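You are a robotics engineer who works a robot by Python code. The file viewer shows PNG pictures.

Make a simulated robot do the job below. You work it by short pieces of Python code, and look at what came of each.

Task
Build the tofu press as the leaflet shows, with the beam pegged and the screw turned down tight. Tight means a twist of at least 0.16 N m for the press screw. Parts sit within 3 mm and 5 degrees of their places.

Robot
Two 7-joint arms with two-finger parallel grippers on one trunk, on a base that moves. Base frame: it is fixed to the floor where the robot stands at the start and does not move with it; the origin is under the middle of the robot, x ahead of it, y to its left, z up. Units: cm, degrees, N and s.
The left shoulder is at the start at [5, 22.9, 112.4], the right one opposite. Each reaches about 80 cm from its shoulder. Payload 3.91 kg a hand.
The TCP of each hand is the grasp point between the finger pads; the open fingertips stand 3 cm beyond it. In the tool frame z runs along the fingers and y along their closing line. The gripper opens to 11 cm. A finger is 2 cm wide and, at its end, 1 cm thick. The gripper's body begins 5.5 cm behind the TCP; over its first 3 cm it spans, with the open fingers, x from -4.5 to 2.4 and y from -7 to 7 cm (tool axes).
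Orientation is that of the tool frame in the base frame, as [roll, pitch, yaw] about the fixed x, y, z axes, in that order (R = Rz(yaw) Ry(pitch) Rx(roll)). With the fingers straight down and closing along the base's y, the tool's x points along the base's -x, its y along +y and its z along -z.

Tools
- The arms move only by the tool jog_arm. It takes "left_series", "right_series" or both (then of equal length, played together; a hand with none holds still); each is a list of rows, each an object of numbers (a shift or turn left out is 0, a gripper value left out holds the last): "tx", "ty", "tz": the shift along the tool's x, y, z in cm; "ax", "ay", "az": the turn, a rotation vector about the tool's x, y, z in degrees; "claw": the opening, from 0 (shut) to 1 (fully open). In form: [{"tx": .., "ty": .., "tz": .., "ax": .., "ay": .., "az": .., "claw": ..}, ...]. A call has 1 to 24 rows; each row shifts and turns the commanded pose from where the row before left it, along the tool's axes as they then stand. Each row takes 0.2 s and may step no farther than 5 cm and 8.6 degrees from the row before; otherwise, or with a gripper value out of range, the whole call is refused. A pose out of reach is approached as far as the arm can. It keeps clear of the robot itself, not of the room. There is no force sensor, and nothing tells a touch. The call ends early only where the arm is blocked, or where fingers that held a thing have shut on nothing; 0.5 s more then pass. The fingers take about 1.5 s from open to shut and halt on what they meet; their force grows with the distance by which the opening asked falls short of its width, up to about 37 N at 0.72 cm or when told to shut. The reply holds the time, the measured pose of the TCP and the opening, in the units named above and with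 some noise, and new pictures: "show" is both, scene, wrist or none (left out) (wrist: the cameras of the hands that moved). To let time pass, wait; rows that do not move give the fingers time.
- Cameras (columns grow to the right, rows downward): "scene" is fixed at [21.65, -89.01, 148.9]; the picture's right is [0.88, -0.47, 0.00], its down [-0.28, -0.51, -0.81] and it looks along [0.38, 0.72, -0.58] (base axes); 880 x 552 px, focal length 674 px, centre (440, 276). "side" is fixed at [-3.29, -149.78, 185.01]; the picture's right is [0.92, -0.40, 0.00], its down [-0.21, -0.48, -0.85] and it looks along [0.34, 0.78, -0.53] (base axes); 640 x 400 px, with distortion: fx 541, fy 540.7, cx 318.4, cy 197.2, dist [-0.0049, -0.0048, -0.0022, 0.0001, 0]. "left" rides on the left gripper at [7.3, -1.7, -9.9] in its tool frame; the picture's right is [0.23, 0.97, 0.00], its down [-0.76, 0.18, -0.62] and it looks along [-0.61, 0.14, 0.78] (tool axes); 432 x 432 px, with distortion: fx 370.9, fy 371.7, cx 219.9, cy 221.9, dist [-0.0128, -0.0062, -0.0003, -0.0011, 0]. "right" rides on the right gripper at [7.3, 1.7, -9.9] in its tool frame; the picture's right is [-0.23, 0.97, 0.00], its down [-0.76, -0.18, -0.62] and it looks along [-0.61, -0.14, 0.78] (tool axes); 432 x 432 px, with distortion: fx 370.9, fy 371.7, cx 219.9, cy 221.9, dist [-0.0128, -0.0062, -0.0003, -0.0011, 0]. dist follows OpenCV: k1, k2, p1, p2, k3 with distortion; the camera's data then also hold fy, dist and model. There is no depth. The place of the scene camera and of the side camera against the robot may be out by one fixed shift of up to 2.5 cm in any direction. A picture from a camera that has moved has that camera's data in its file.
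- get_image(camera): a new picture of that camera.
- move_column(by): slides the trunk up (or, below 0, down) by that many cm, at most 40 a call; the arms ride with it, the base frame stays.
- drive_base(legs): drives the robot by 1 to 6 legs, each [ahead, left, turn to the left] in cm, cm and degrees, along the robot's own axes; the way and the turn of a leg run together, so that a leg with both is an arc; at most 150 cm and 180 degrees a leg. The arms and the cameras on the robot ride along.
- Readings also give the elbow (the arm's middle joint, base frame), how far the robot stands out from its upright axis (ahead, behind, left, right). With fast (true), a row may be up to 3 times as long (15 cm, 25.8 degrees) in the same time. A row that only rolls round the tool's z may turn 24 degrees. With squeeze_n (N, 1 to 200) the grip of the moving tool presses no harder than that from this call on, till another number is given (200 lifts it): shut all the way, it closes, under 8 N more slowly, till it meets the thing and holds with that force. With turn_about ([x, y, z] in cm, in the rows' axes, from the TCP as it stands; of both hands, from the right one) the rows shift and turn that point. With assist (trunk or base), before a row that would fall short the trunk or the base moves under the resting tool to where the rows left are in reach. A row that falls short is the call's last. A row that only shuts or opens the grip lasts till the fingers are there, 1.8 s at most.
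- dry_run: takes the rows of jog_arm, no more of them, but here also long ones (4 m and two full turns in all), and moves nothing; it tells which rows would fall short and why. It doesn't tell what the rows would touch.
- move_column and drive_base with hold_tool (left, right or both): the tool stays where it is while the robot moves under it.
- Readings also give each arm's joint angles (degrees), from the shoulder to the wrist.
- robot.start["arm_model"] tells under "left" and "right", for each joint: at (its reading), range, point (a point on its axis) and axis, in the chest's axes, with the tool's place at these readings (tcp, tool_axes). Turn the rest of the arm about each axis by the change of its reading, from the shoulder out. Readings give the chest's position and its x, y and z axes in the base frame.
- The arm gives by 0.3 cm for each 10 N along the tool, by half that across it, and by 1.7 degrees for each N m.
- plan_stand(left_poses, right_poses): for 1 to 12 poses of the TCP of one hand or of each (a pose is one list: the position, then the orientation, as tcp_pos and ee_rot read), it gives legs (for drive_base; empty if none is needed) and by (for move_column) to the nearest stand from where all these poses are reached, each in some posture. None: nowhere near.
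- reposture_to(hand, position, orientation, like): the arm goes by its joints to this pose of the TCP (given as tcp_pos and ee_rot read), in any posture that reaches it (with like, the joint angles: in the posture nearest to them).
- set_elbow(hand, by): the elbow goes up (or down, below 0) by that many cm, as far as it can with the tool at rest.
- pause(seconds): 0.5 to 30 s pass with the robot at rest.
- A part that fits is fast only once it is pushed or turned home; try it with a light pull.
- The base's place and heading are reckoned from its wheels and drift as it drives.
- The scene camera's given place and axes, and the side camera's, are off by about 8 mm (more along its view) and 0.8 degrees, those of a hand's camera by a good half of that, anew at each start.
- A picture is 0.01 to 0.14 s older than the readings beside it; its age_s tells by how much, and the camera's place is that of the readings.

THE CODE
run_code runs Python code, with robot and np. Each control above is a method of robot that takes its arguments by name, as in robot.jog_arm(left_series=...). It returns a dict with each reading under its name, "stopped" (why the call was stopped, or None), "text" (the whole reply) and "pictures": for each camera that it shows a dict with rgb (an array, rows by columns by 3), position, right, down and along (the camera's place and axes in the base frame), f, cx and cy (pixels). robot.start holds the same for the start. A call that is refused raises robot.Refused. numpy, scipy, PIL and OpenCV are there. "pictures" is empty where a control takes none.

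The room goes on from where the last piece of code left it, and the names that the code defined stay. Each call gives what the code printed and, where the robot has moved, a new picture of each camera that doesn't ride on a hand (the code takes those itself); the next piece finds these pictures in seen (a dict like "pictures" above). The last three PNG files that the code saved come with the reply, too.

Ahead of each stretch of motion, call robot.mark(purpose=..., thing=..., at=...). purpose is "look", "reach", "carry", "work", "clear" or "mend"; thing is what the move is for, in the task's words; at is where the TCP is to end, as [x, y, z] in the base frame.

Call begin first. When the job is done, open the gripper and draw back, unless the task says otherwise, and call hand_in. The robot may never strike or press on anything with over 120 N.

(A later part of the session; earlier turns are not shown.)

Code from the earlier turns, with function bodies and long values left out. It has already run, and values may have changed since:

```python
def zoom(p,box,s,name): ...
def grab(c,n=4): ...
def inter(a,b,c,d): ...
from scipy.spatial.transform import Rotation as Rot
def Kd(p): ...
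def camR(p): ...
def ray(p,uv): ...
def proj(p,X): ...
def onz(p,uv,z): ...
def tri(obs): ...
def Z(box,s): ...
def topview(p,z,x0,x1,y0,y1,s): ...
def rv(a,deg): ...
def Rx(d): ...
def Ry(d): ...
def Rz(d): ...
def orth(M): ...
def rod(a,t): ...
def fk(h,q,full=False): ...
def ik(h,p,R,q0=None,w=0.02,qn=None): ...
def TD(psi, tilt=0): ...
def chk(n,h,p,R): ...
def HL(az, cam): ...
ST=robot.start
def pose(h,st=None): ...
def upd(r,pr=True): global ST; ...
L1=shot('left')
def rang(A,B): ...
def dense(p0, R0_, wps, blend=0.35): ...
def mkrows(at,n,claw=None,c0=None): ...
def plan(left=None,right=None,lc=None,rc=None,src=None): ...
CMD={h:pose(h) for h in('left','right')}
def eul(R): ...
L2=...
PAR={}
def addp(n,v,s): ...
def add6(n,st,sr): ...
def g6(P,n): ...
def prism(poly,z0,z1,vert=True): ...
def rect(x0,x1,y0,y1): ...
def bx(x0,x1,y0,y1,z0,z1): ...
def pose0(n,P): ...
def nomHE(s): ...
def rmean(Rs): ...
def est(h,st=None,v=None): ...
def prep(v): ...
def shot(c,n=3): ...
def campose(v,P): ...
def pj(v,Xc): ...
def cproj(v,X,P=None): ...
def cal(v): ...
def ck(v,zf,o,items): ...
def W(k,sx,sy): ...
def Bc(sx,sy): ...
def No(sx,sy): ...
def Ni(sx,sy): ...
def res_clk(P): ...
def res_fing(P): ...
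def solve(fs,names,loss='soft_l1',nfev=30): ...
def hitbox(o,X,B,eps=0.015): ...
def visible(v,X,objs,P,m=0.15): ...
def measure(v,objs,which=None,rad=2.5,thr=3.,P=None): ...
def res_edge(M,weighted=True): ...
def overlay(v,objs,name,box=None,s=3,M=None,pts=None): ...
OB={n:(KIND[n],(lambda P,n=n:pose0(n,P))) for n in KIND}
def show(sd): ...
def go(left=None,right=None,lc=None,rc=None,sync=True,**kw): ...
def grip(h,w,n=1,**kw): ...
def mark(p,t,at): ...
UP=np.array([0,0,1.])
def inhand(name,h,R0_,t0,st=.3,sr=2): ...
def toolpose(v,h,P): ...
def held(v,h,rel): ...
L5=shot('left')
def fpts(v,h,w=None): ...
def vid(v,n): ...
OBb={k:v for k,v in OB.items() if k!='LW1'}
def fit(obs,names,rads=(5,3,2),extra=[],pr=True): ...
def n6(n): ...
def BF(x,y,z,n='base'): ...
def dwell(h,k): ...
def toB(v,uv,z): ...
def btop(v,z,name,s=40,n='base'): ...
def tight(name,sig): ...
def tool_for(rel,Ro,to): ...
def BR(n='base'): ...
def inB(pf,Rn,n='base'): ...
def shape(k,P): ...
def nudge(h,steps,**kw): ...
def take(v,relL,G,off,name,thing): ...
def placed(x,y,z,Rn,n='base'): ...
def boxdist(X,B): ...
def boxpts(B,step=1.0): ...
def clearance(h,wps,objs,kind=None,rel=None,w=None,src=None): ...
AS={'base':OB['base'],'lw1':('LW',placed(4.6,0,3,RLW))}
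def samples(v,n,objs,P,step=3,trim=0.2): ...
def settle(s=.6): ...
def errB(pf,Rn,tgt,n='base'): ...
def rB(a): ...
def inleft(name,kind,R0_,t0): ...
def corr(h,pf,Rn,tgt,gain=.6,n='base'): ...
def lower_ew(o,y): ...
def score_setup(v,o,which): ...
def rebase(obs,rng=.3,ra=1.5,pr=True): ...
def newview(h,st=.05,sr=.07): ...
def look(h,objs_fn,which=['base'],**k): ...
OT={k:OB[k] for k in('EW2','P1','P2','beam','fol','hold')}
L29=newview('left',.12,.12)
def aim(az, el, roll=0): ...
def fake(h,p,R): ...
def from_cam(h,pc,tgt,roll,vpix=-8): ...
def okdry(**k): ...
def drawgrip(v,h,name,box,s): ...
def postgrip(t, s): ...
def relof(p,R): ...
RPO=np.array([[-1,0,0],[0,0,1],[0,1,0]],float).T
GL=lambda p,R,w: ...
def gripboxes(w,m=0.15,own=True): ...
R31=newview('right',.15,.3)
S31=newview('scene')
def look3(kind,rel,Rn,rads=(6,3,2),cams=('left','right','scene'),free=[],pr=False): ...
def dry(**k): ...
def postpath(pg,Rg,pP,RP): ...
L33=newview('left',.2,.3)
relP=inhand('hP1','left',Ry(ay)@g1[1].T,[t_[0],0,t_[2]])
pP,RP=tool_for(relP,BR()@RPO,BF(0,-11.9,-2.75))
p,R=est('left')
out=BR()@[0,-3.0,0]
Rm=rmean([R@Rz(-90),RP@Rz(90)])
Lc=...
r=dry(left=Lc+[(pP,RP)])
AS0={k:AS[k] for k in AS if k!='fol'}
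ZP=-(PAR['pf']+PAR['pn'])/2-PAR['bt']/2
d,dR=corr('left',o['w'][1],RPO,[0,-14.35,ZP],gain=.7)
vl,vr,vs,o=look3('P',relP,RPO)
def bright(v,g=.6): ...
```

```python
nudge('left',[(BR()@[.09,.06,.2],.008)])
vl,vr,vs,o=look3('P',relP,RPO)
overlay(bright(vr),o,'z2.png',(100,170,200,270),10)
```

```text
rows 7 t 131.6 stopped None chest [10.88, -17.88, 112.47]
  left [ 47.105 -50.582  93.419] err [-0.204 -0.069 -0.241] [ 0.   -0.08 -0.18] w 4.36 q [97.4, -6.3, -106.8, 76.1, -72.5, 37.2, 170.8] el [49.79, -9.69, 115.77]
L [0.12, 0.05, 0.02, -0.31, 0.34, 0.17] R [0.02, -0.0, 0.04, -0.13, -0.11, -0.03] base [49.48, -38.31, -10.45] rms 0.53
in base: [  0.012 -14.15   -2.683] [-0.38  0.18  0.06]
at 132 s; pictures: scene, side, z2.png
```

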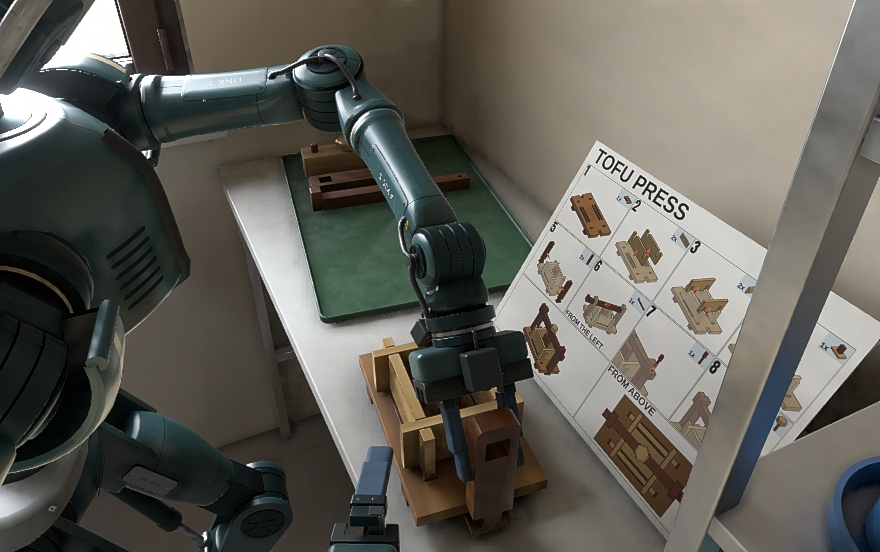

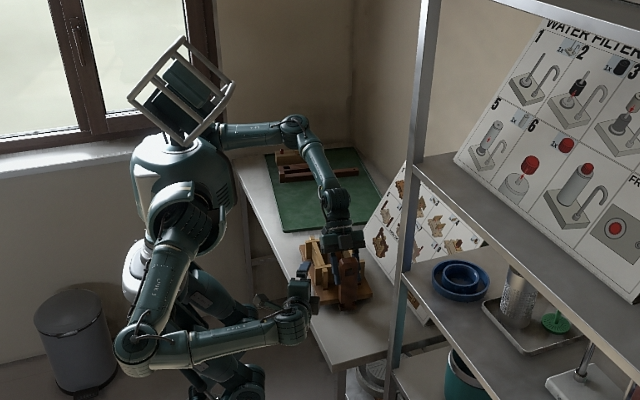

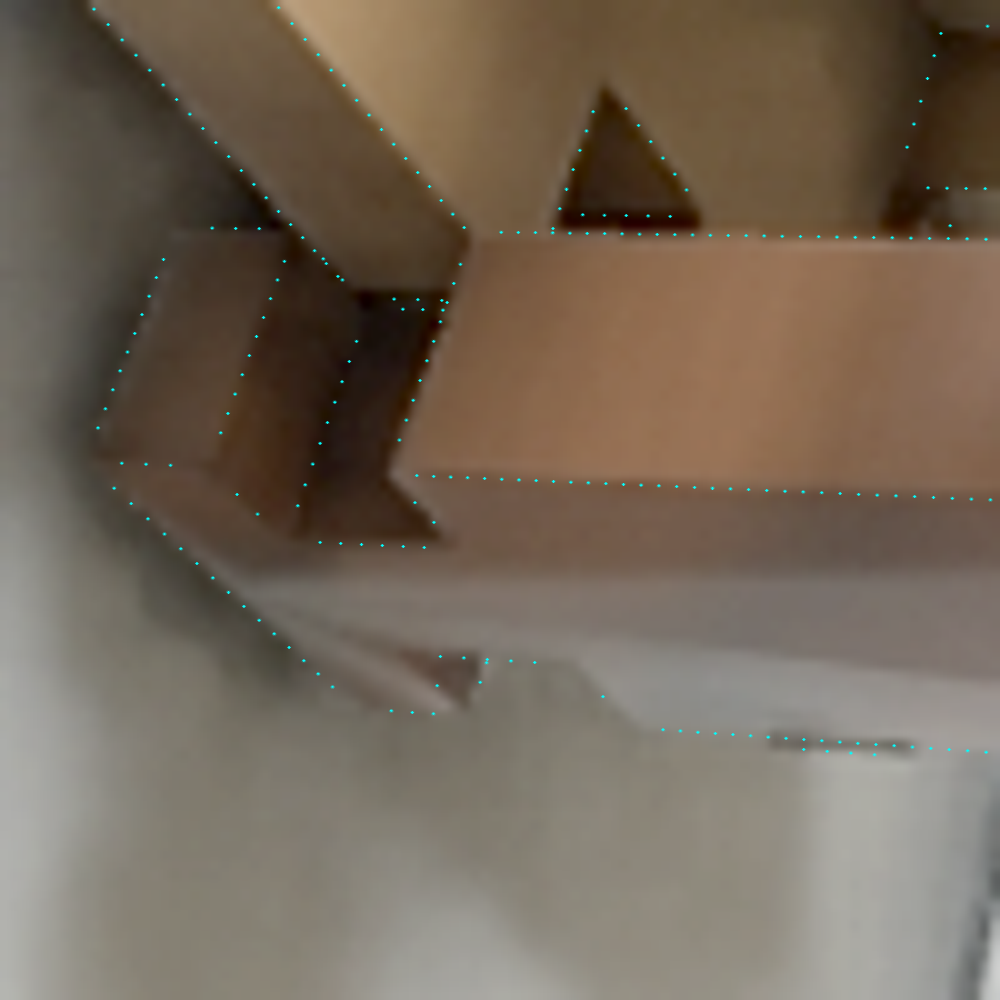

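```python
def pivot(h,pt,rot,d):
    dR=rB(rot);lev=np.array(pt)-est(h)[0];return BR()@np.array(d,float)-(dR@lev-lev),dR
d,dR=pivot('left',BF(0,-13.05,-1.52),[-4.5,0,0],[0,.02,.06])
p,R=CMD['left'];print(okdry(left=[(p+d,dR@R),(p+d-UP*.35,dR@R)]))
if okdry(left=[(p+d,dR@R),(p+d-UP*.35,dR@R)])[0]:
    nudge('left',[(d,.15,dR),(-UP*.33,.03)])
    vl,vr,vs,o=look3('P',relP,RPO)
    def edges(o,s=1):
        R,t=o['w'][1](PAR);Rb,tb=pose0('base',PAR)
        print('shoulder',Rb.T@(R@[0,PAR['pn'],1.1*s]+t-tb),'foot',Rb.T@(R@[0,PAR['pf'],1.1*s]+t-tb))
    edges(o);overlay(bright(vr),o,'z2.png',(100,170,200,270),10)
```

```text
(True, 'every row is in reach')
rows 7 t 133.2 stopped None chest [10.86, -17.86, 112.48]
  left [ 47.326 -49.866  93.357] err [-0.126 -0.125  0.04 ] [ 0.38  0.19 -0.29] w 4.36 q [96.0, -3.0, -106.8, 79.5, -73.9, 32.6, 170.6] el [50.33, -8.12, 115.13]
L [0.13, 0.05, -0.03, -0.02, -0.02, 0.28] R [0.02, -0.03, 0.03, -0.09, -0.14, 0.05] base [49.48, -38.27, -10.4] rms 0.61
in base: [  0.099 -14.201  -2.68 ] [-4.24  0.15  0.04]
shoulder [  0.106 -12.898   0.015] foot [  0.101 -13.019  -1.608]
at 133 s; pictures: scene, side, z2.png
```

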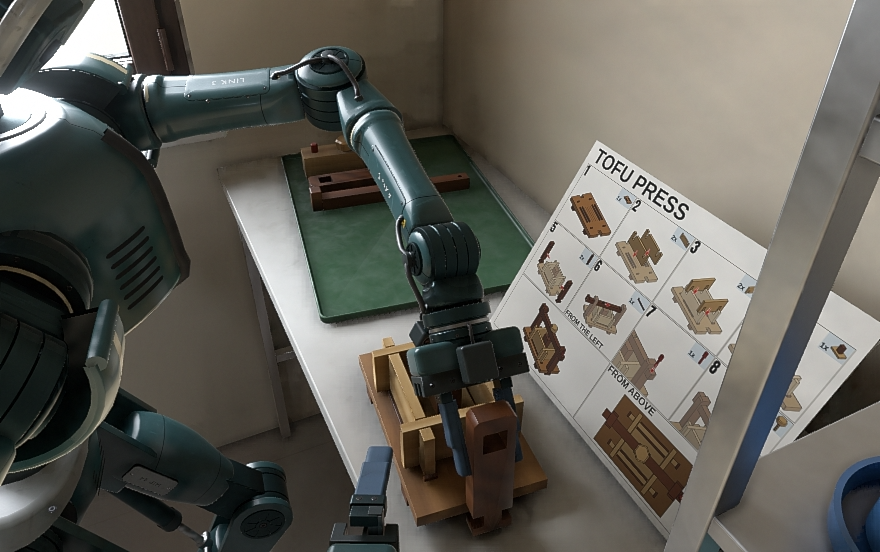

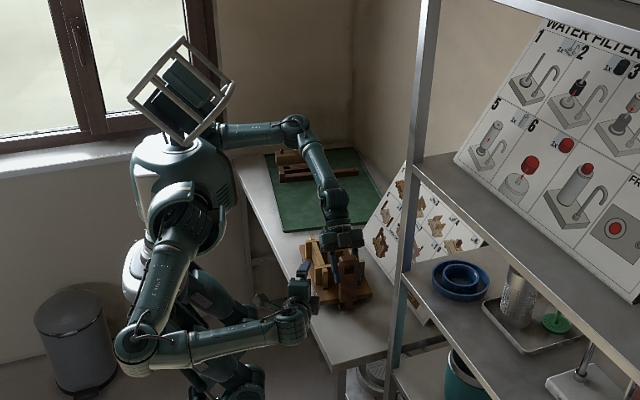

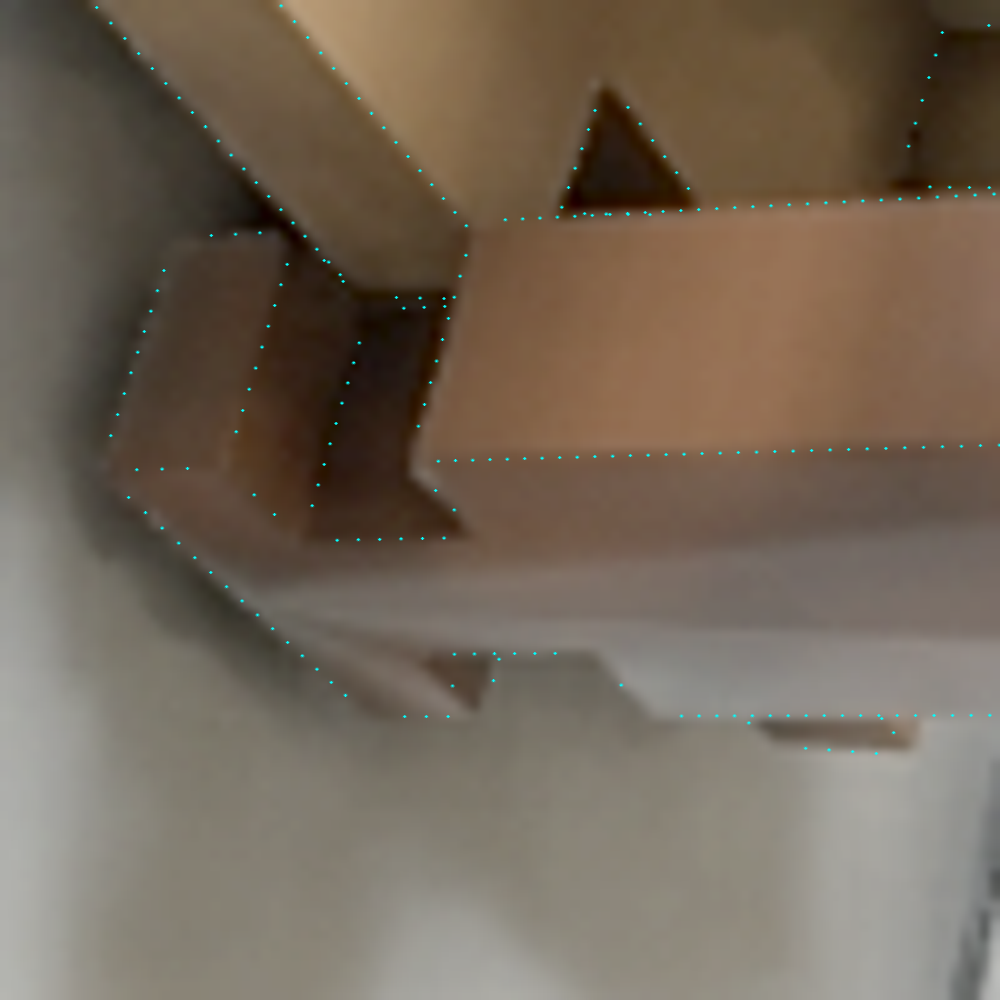

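```python
d,dR=pivot('left',BF(0,-12.9,0),[3.2,0,0],[-.08,.45,.08])
nudge('left',[(d,.07,dR)])
vl,vr,vs,o=look3('P',relP,RPO)
edges(o);overlay(bright(vr),o,'z2.png',(100,170,200,270),10)
```

```text
rows 6 t 134.8 stopped None chest [10.86, -17.85, 112.48]
  left [ 47.168 -49.649  93.321] err [-0.203  0.086 -0.125] [-0.12 -0.01 -0.05] w 4.36 q [97.5, -4.0, -107.4, 79.2, -73.6, 34.8, 171.9] el [50.3, -8.65, 115.9]
L [0.09, 0.03, 0.04, -0.12, 0.09, 0.24] R [0.02, 0.0, 0.02, -0.09, -0.17, -0.05] base [49.48, -38.27, -10.42] rms 0.62
in base: [ -0.07  -13.513  -2.737] [-1.62 -0.02  0.25]
shoulder [ -0.076 -12.335   0.015] foot [ -0.076 -12.381  -1.611]
at 135 s; pictures: scene, side, z2.png
```

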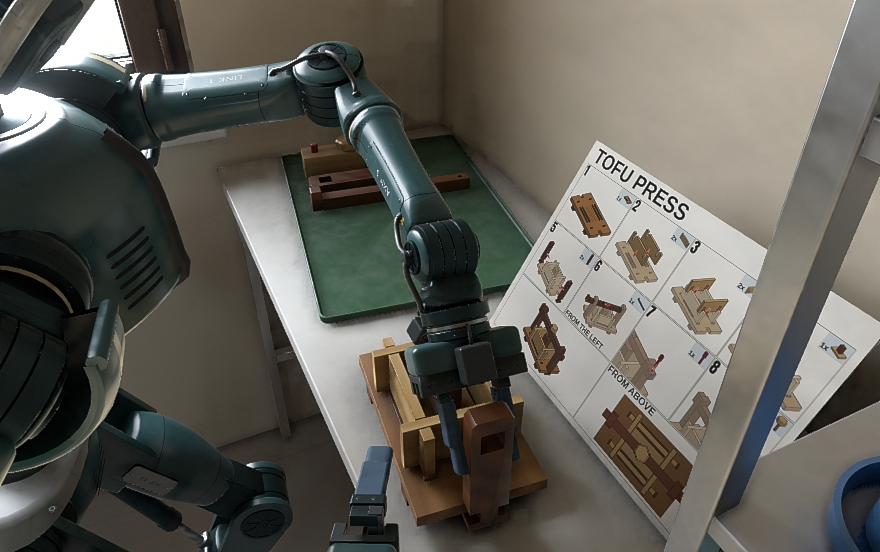

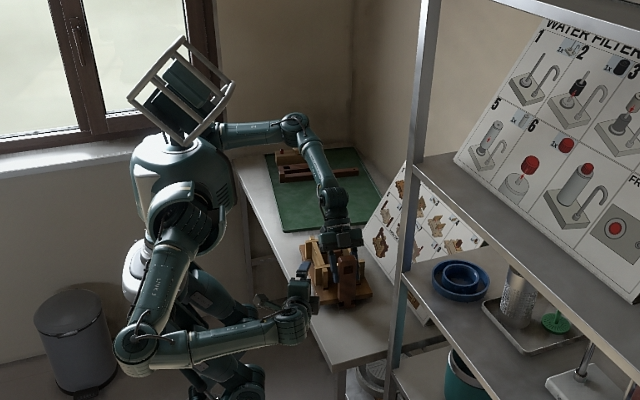

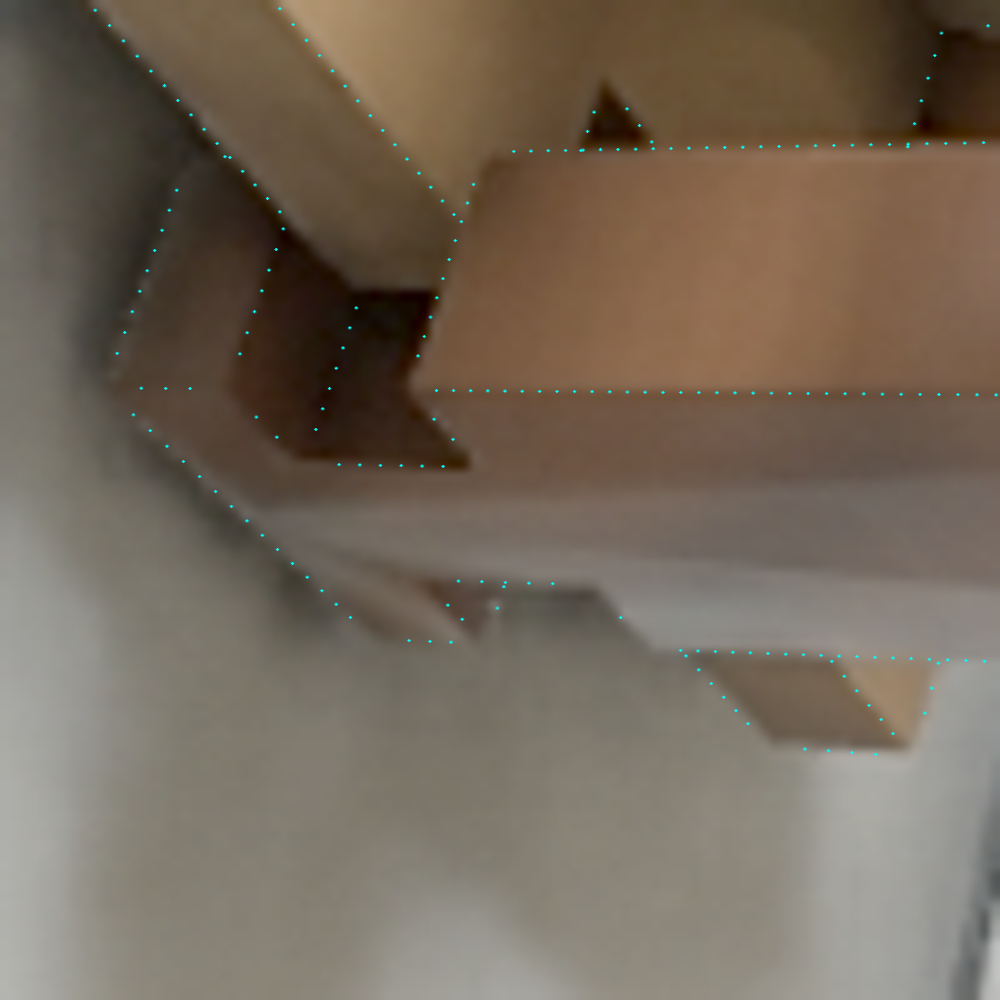

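```python
d,dR=pivot('left',BF(0,-12.3,0),[1.4,0,0],[.04,.7,0])
p,R=CMD['left'];ok=okdry(left=[(p+d,dR@R),(p+d+BR()@[0,1,0],dR@R)]);print(ok)
if ok[0]:
    nudge('left',[(d,.07,dR),(BR()@[0,.95,0],.07)])
    vl,vr,vs,o=look3('P',relP,RPO)
    edges(o);overlay(bright(vr),o,'z2.png',(100,160,200,260),10)
```

```text
(True, 'every row is in reach')
rows 6 t 136.1 stopped None chest [10.86, -17.87, 112.48]
  left [ 47.522 -48.32   93.444] err [-0.15  -0.004 -0.016] [-0.04 -0.22 -0.02] w 4.36 q [98.7, -2.3, -108.0, 81.4, -73.7, 35.7, 172.5] el [50.19, -8.09, 116.48]
L [0.04, -0.01, 0.01, -0.14, -0.0, 0.12] R [-0.04, 0.03, 0.06, -0.29, -0.21, -0.18] base [49.49, -38.28, -10.45] rms 0.72
in base: [  0.009 -11.887  -2.724] [-0.1  -0.32  0.18]
shoulder [ -0.009 -10.782   0.058] foot [ -0.    -10.785  -1.569]
at 136 s; pictures: scene, side, z2.png
```

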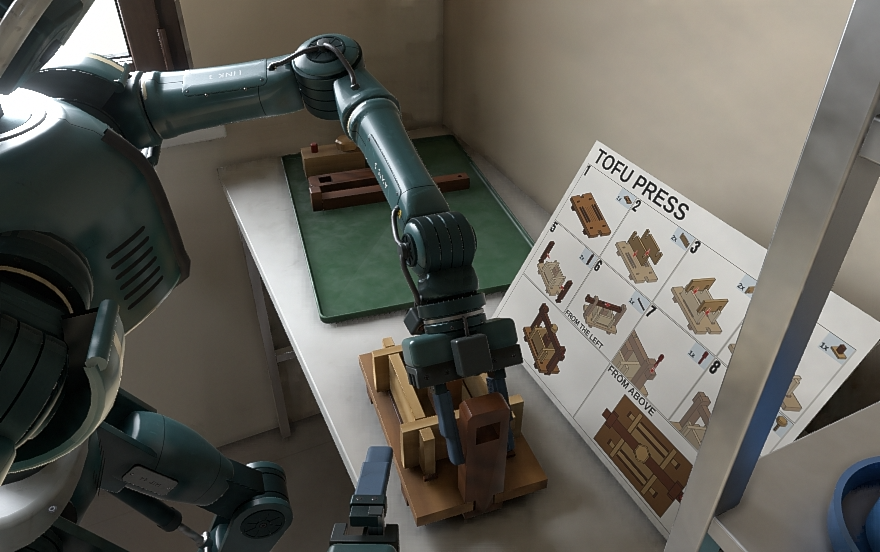

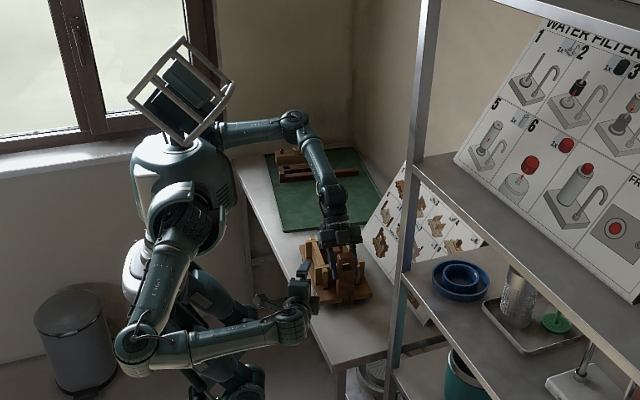

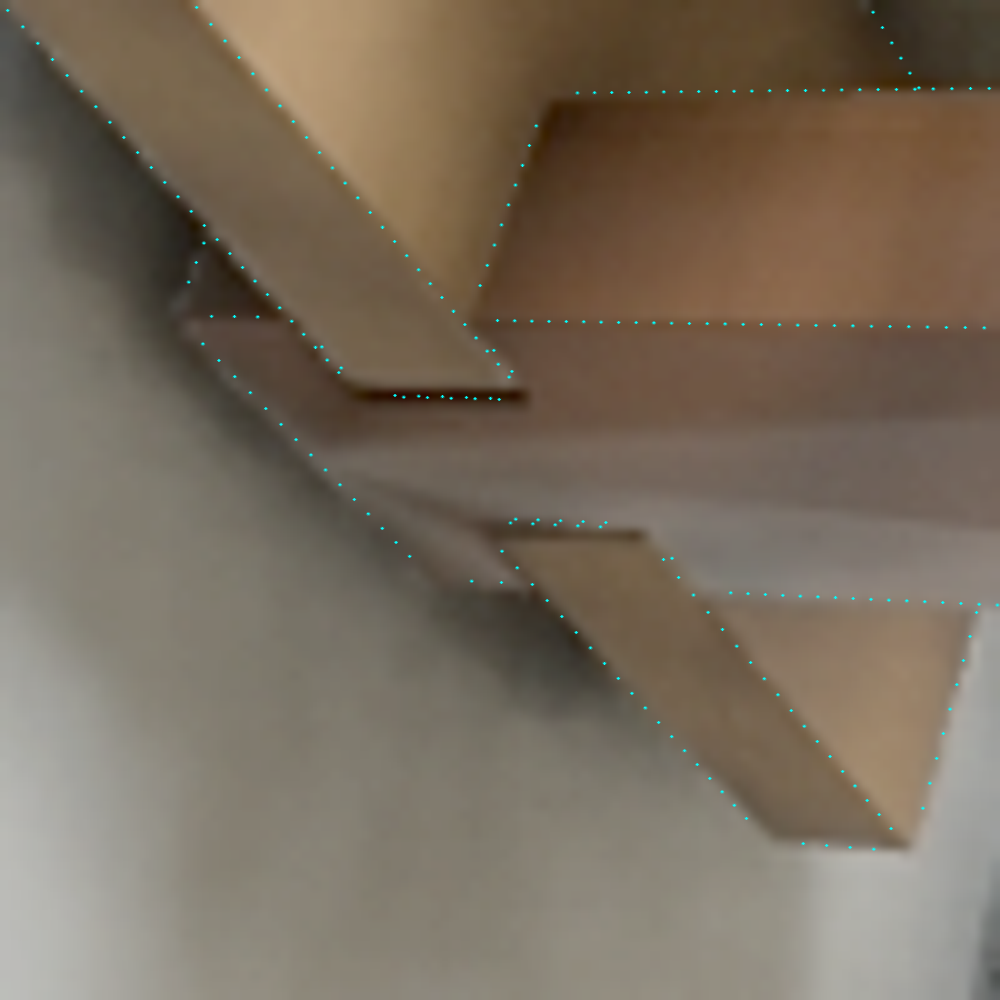

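```python
nudge('left',[(BR()@[0,.14,-.04],.02)])
vl,vr,vs,o=look3('P',relP,RPO);edges(o)
AS['p1']=('P',placed(0,-11.9,-2.78,RPO))
p,R=est('left');Ro,to=pose0('P2',PAR)
for t_ in(30,38,45):
    g2=postgrip(t_,8.5);pg,Rg=to+Ro@g2[0],Ro@g2[1]
    pP,RP=tool_for(relof(*g2),BR()@RPO,BF(0,11.9,-2.75));print(t_,pg,pP)
    clearance('left',[(pg,Rg)],OT,w=6.0,src=(pg+UP*8,Rg));chk('pick','left',pg,Rg);chk('put','left',pP,RP);chk('pre','left',pP+BR()@[0,3,0],RP)
```

```text
rows 3 t 137.2 stopped None chest [10.86, -17.87, 112.48]
  left [ 47.497 -48.254  93.418] err [-0.201 -0.075 -0.002] [-0.05 -0.12 -0.03] w 4.36 q [98.7, -2.0, -108.0, 81.8, -73.7, 35.6, 172.5] el [50.48, -7.47, 116.79]
L [0.14, 0.1, -0.02, -0.08, -0.12, 0.26] R [-0.04, 0.01, 0.05, -0.25, -0.23, -0.14] base [49.5, -38.11, -10.33] rms 0.74
in base: [ -0.001 -11.847  -2.743] [-0.05 -0.3   0.19]
shoulder [ -0.019 -10.745   0.04 ] foot [ -0.011 -10.746  -1.586]
30 [62.565 24.639 85.577] [ 52.016 -24.341  91.965]
clear left hand {'P2': (0.8, 0.93), 'beam': (1.1, 0.97), 'hold': (0.53, 0.82)} lowest 82.48
pick       l [ 36. 101. -64. 104. -95.  32.  15.] err 0.00 elbow [ 28.  33. 116.]
put        l [ 37.  41. -45. 113. -88.  57. 140.] err 0.00 elbow [42. 18. 94.]
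pre        l [ 35.  46. -43. 114. -83.  57. 136.] err 0.00 elbow [41. 20. 95.]
38 [62.224 24.704 85.458] [ 51.994 -24.458  92.312]
clear left hand {'P2': (0.8, 1.0), 'beam': (1.1, 0.95), 'hold': (0.54, 0.82)} lowest 82.48
pick       l [  34.  104.  -69.  107. -105.   18.   24.] err 0.00 elbow [ 27.  33. 118.]
put        l [ 42.  40. -47. 114. -94.  64. 149.] err 0.00 elbow [44. 17. 95.]
pre        l [ 40.  45. -45. 115. -90.  64. 145.] err 0.00 elbow [42. 19. 96.]
45 [61.955 24.756 85.307] [ 51.967 -24.607  92.587]
clear left hand {'P2': (0.8, 0.93), 'beam': (1.08, 1.0), 'hold': (0.55, 0.82)} lowest 82.48
pick       l [  37.  105.  -76.  109. -136.    9.   53.] err 0.00 elbow [ 26.  33. 118.]
put        l [ 47.  38. -49. 115. -98.  71. 154.] err 0.00 elbow [45. 15. 96.]
pre        l [ 45.  43. -47. 116. -94.  70. 151.] err 0.00 elbow [44. 18. 97.]
at 137 s; pictures: scene, side
```

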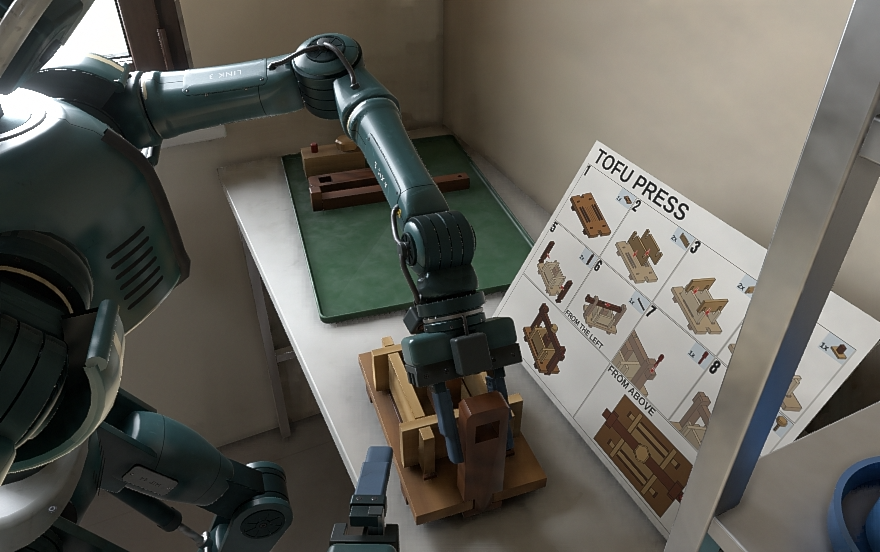

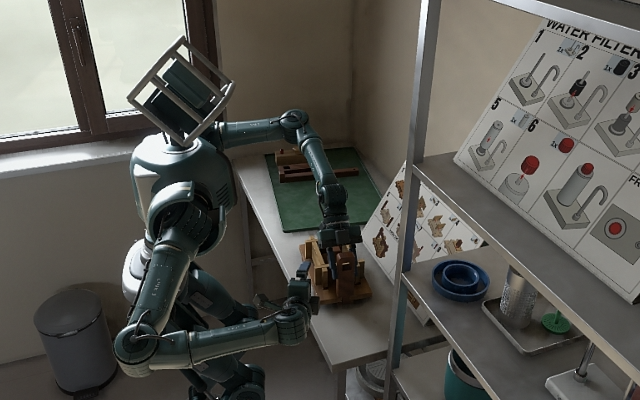

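```python
g2=postgrip(33,8.6);pg,Rg=to+Ro@g2[0],Ro@g2[1]
Lw=[(p-R[:,2]*6,R,.5),(np.array([55,-15,101.]),rmean([R,Rg])),(pg+UP*8,Rg)]
clearance('left',Lw,dict(AS,**OT),w=6.4)
pP,RP=tool_for(relof(*g2),BR()@RPO,BF(0,11.9,-2.75));out=BR()@[0,3.0,0]
Lc=[(pg+UP*8,Rg,.4),(pP+out+UP*5+BR()@[0,4,0],RP),(pP+out,RP,.4)]
clearance('left',Lc,dict(AS,beam=OT['beam'],hold=OT['hold']),'P',relof(*g2),w=4.4,src=(pg,Rg))
r=dry(left=Lw+[(pg,Rg)]+Lc+[(pP,RP)])
if 'every row is in reach' in r:
    mark('clear','post',Lw[0][0]);grip('left',6.4)
    mark('reach','post',pg)
    go(left=Lw,lc=(5.7,.5))
    L36=newview('left',.2,.3);M=fit([(L36,OT,None)],n6(L36['id']),rads=(7,4,2));print([round(PAR[k],2) for k in n6(L36['id'])]);overlay(bright(L36,.8),OT,'z1.png')
    R36=newview('right',.15,.3);S36=newview('scene');M=rebase([(R36,AS,list(AS0)),(S36,AS,list(AS0))]);overlay(R36,AS,'z2.png',(80,0,380,280),4)
```

```text
clear left hand {'lw1': (1.83, 0.0), 'lw2': (1.82, 0.0), 'ew1': (3.09, 0.1), 'fol': (2.31, 0.0), 'p1': (0.85, 0.0), 'hold': (3.57, 1.0)} lowest 90.42
clear left hand {'beam': (1.9, 0.0), 'hold': (1.34, 0.0)} lowest 82.48
clear left part {'base': (0.82, 1.0), 'beam': (2.79, 0.38), 'hold': (2.72, 0.0)} lowest 82.39
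rows [45]
every row is in reach
grip left t 137.9 None w 6.34 moved [ 0.066  0.012 -0.01 ] [0.22 0.46 0.09]
rows 19 t 142.3 stopped None chest [10.96, -17.72, 112.41]
  left [62.687 24.766 93.647] err [0.352 0.083 0.108] [ 0.02 -0.46 -0.09] w 5.64 q [123.7, 108.8, -120.0, 108.6, -103.0, 62.2, 6.9] el [23.15, 33.55, 107.16]

rms [('left', 'P2', 296, 0.44), ('left', 'beam', 233, 0.32), ('left', 'hold', 73, 0.6)]
[-0.02, 0.08, -0.05, -0.07, 0.36, -0.15]
base_x=49.52±0.01, base_y=-38.10±0.01, base_a=-10.44±0.04
rms [('right', 'base', 197, 0.45), ('right', 'lw1', 29, 0.27), ('right', 'lw2', 111, 0.55), ('right', 'ew1', 119, 0.37), ('right', 'ew2', 46, 0.36), ('scene', 'base', 90, 0.42), ('scene', 'lw1', 54, 0.39), ('scene', 'lw2', 70, 0.5), ('scene', 'ew1', 70, 0.37), ('scene', 'ew2', 81, 0.43)]
at 142 s; pictures: scene, side, z1.png, z2.png
```

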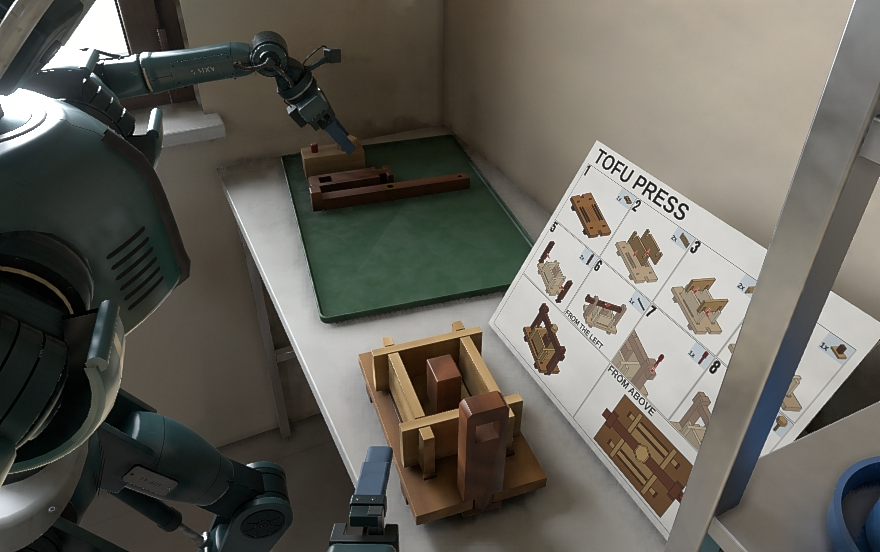

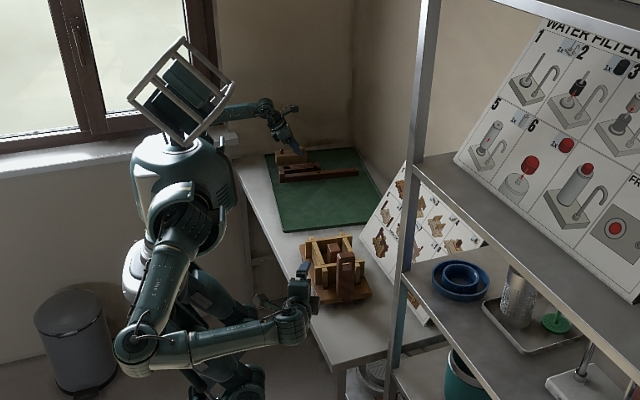

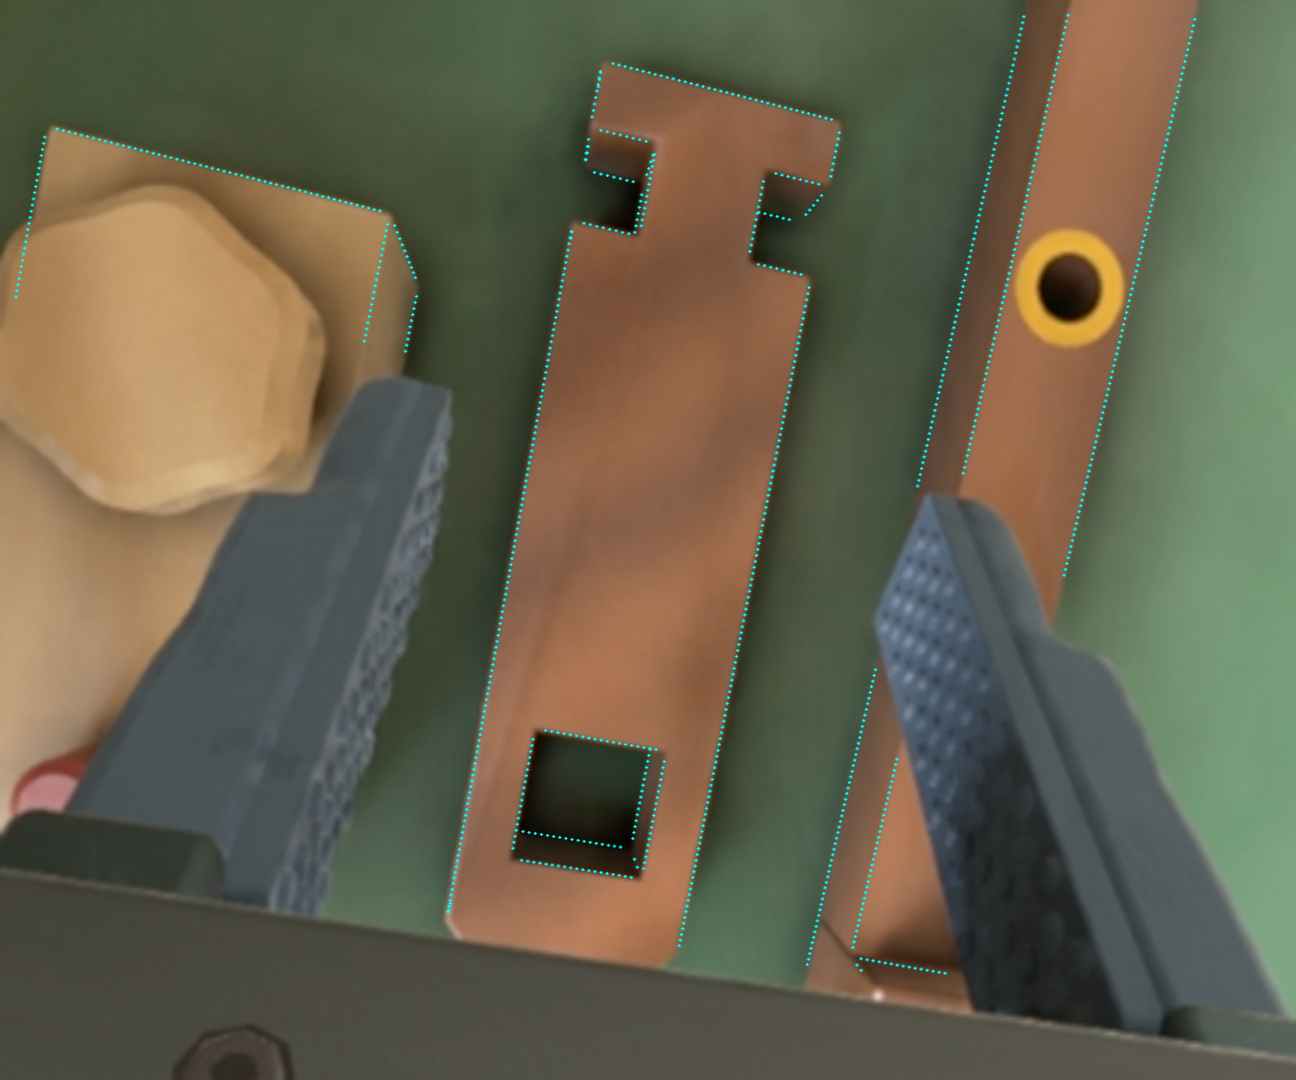

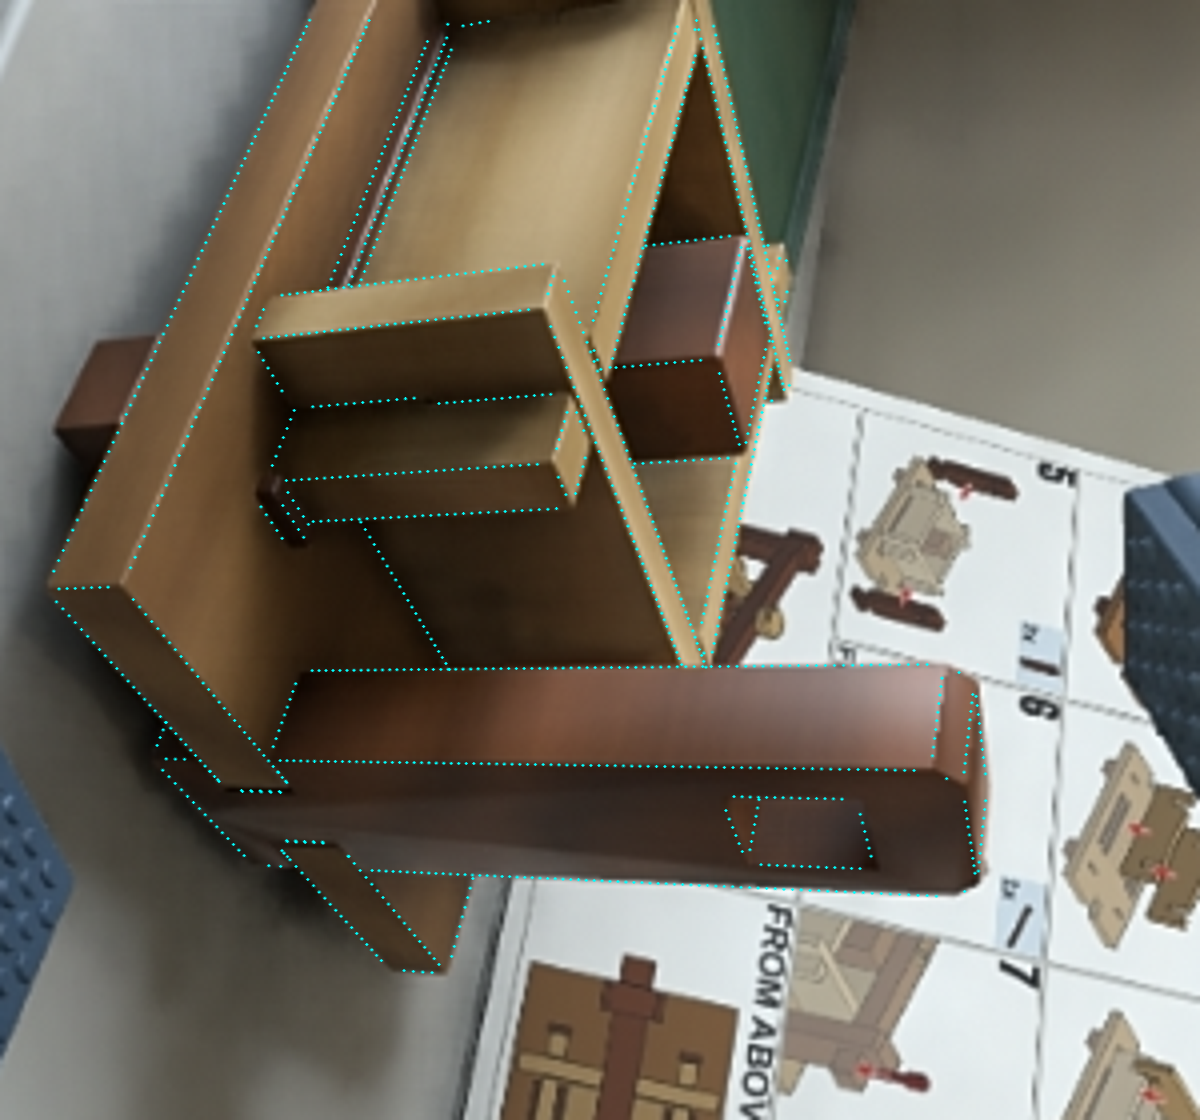

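```python
a_,dv=g6(PAR,L36['id']+'_')
go(left=[(pg-dv+UP*5,a_.T@Rg,.4),(pg-dv+UP*1.5,a_.T@Rg,.35),(pg-dv,a_.T@Rg,.2)])
L37=newview('left',.15,.2);M=fit([(L37,OT,['P2'])],n6(L37['id']),rads=(7,4,2));print([round(PAR[k],2) for k in n6(L37['id'])])
pt,Rt=toolpose(L37,'left',PAR);t_=Rt.T@(to-pt);aa=np.degrees(Rot.from_matrix(Rt.T@Rg).as_rotvec());print(t_,relof(*g2)(PAR)[1],aa)
relP=inhand('hP2','left',Ry(aa[1])@g2[1].T,[t_[0],0,t_[2]]);tight('hP2',[.08,.03,.08,.1,.3,.1])
grip('left',0);assert 4.1<ST['left_width']<4.6
p,R=est('left')
mark('carry','post',pP)
OT.pop('P2')
def post_at(sh,lean): # leading shoulder edge at sh (base axes), leaning inward
    Rn=Rx(lean)@RPO;return tool_for(relP,BR()@Rn,BF(*(np.array(sh)-Rn@[0,PAR['pn'],-1.1])))
pA,RA=post_at([0,13.8,.55],5)
Lc=[(p+UP*2.5,R,.25),(p+UP*8,R,.6),(pA+UP*6+BR()@[0,5,0],RA,.9),(pA+UP*1+BR()@[0,.7,0],RA,.6),(pA,RA,.2)]
clearance('left',Lc,dict(AS,**OT),'P',relP)
r=dry(left=Lc+[(pP,RP)])
if 'every row is in reach' in r:
    go(left=Lc,lc=0)
    vl,vr,vs,o=look3('P',relP,RPO,rads=(8,4,2),free=n6('hP2'),pr=True);edges(o,-1)
    overlay(vl,o,'z1.png');overlay(vr,o,'z2.png',(120,0,380,130),5);overlay(vs,o,'z3.png',(350,230,490,400),6)
```

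```text
rows 6 t 143.8 stopped None chest [10.96, -17.71, 112.41]
  left [62.108 24.781 85.662] err [-0.252  0.177  0.069] [-0.07 -0.12 -0.17] w 5.64 q [110.2, 105.9, -125.6, 106.2, -106.0, 43.1, 10.5] el [23.67, 33.97, 109.1]

rms [('left', 'P2', 266, 0.25)]
[0.02, 0.03, -0.05, 0.12, -0.25, -0.1]
[7.164 0.062 7.321] [7.083 0.    7.057] [-0.146 -0.693 -0.241]
grip left t 144.9 None w 4.31 moved [ 0.049 -0.046  0.043] [0.15 0.5  0.01]
clear left hand {'beam': (1.96, 0.0), 'hold': (1.37, 0.0)} lowest 82.64
clear left part {'base': (0.89, 1.0), 'beam': (3.3, 0.0), 'hold': (2.7, 0.0)} lowest 82.36
rows [26]
every row is in reach
rows 25 t 150.8 stopped None chest [10.88, -17.88, 112.71]
  left [ 52.493 -22.191  92.981] err [ 0.008 -0.189 -0.225] [ 0.03 -0.35  0.36] w 4.31 q [97.7, 51.1, -114.6, 115.7, -56.2, 26.9, 131.8] el [47.88, 20.06, 114.94]
base_x=49.51±0.00, base_y=-38.08±0.00, base_a=-10.42±0.03, hP2_0=0.03±0.01, hP2_1=-0.00±0.01, hP2_2=-0.01±0.01, hP2_3=-0.11±0.09, hP2_4=0.47±0.10, hP2_5=-0.14±0.06
rms [('left', 'base', 129, 0.55), ('left', 'lw1', 19, 0.32), ('left', 'lw2', 57, 0.66), ('left', 'ew2', 87, 0.47), ('left', 'p1', 8, 1.0), ('left', 'w', 186, 0.55), ('right', 'base', 196, 0.39), ('right', 'lw1', 29, 0.44), ('right', 'lw2', 113, 0.56), ('right', 'ew1', 120, 0.53), ('right', 'ew2', 46, 0.37), ('right', 'fol', 35, 0.78), ('right', 'p1', 228, 0.42), ('right', 'w', 31, 0.39), ('scene', 'base', 91, 0.38), ('scene', 'lw1', 54, 0.33), ('scene', 'lw2', 69, 0.71), ('scene', 'ew1', 70, 0.56), ('scene', 'ew2', 81, 0.5), ('scene', 'fol', 53, 0.46), ('scene', 'p1', 139, 0.5), ('scene', 'w', 87, 0.55)]
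L [0.05, 0.11, -0.01, 0.12, -0.18, -0.15] R [-0.06, -0.03, -0.06, 0.03, -0.08, -0.1] base [49.51, -38.08, -10.42] rms 0.51
in base: [ 0.184 15.102 -2.35 ] [ 5.72 -0.43  0.4 ]
shoulder [ 0.172 13.73   0.31 ] foot [ 0.183 13.892 -1.309]
at 151 s; pictures: scene, side, z1.png, z2.png, z3.png
```

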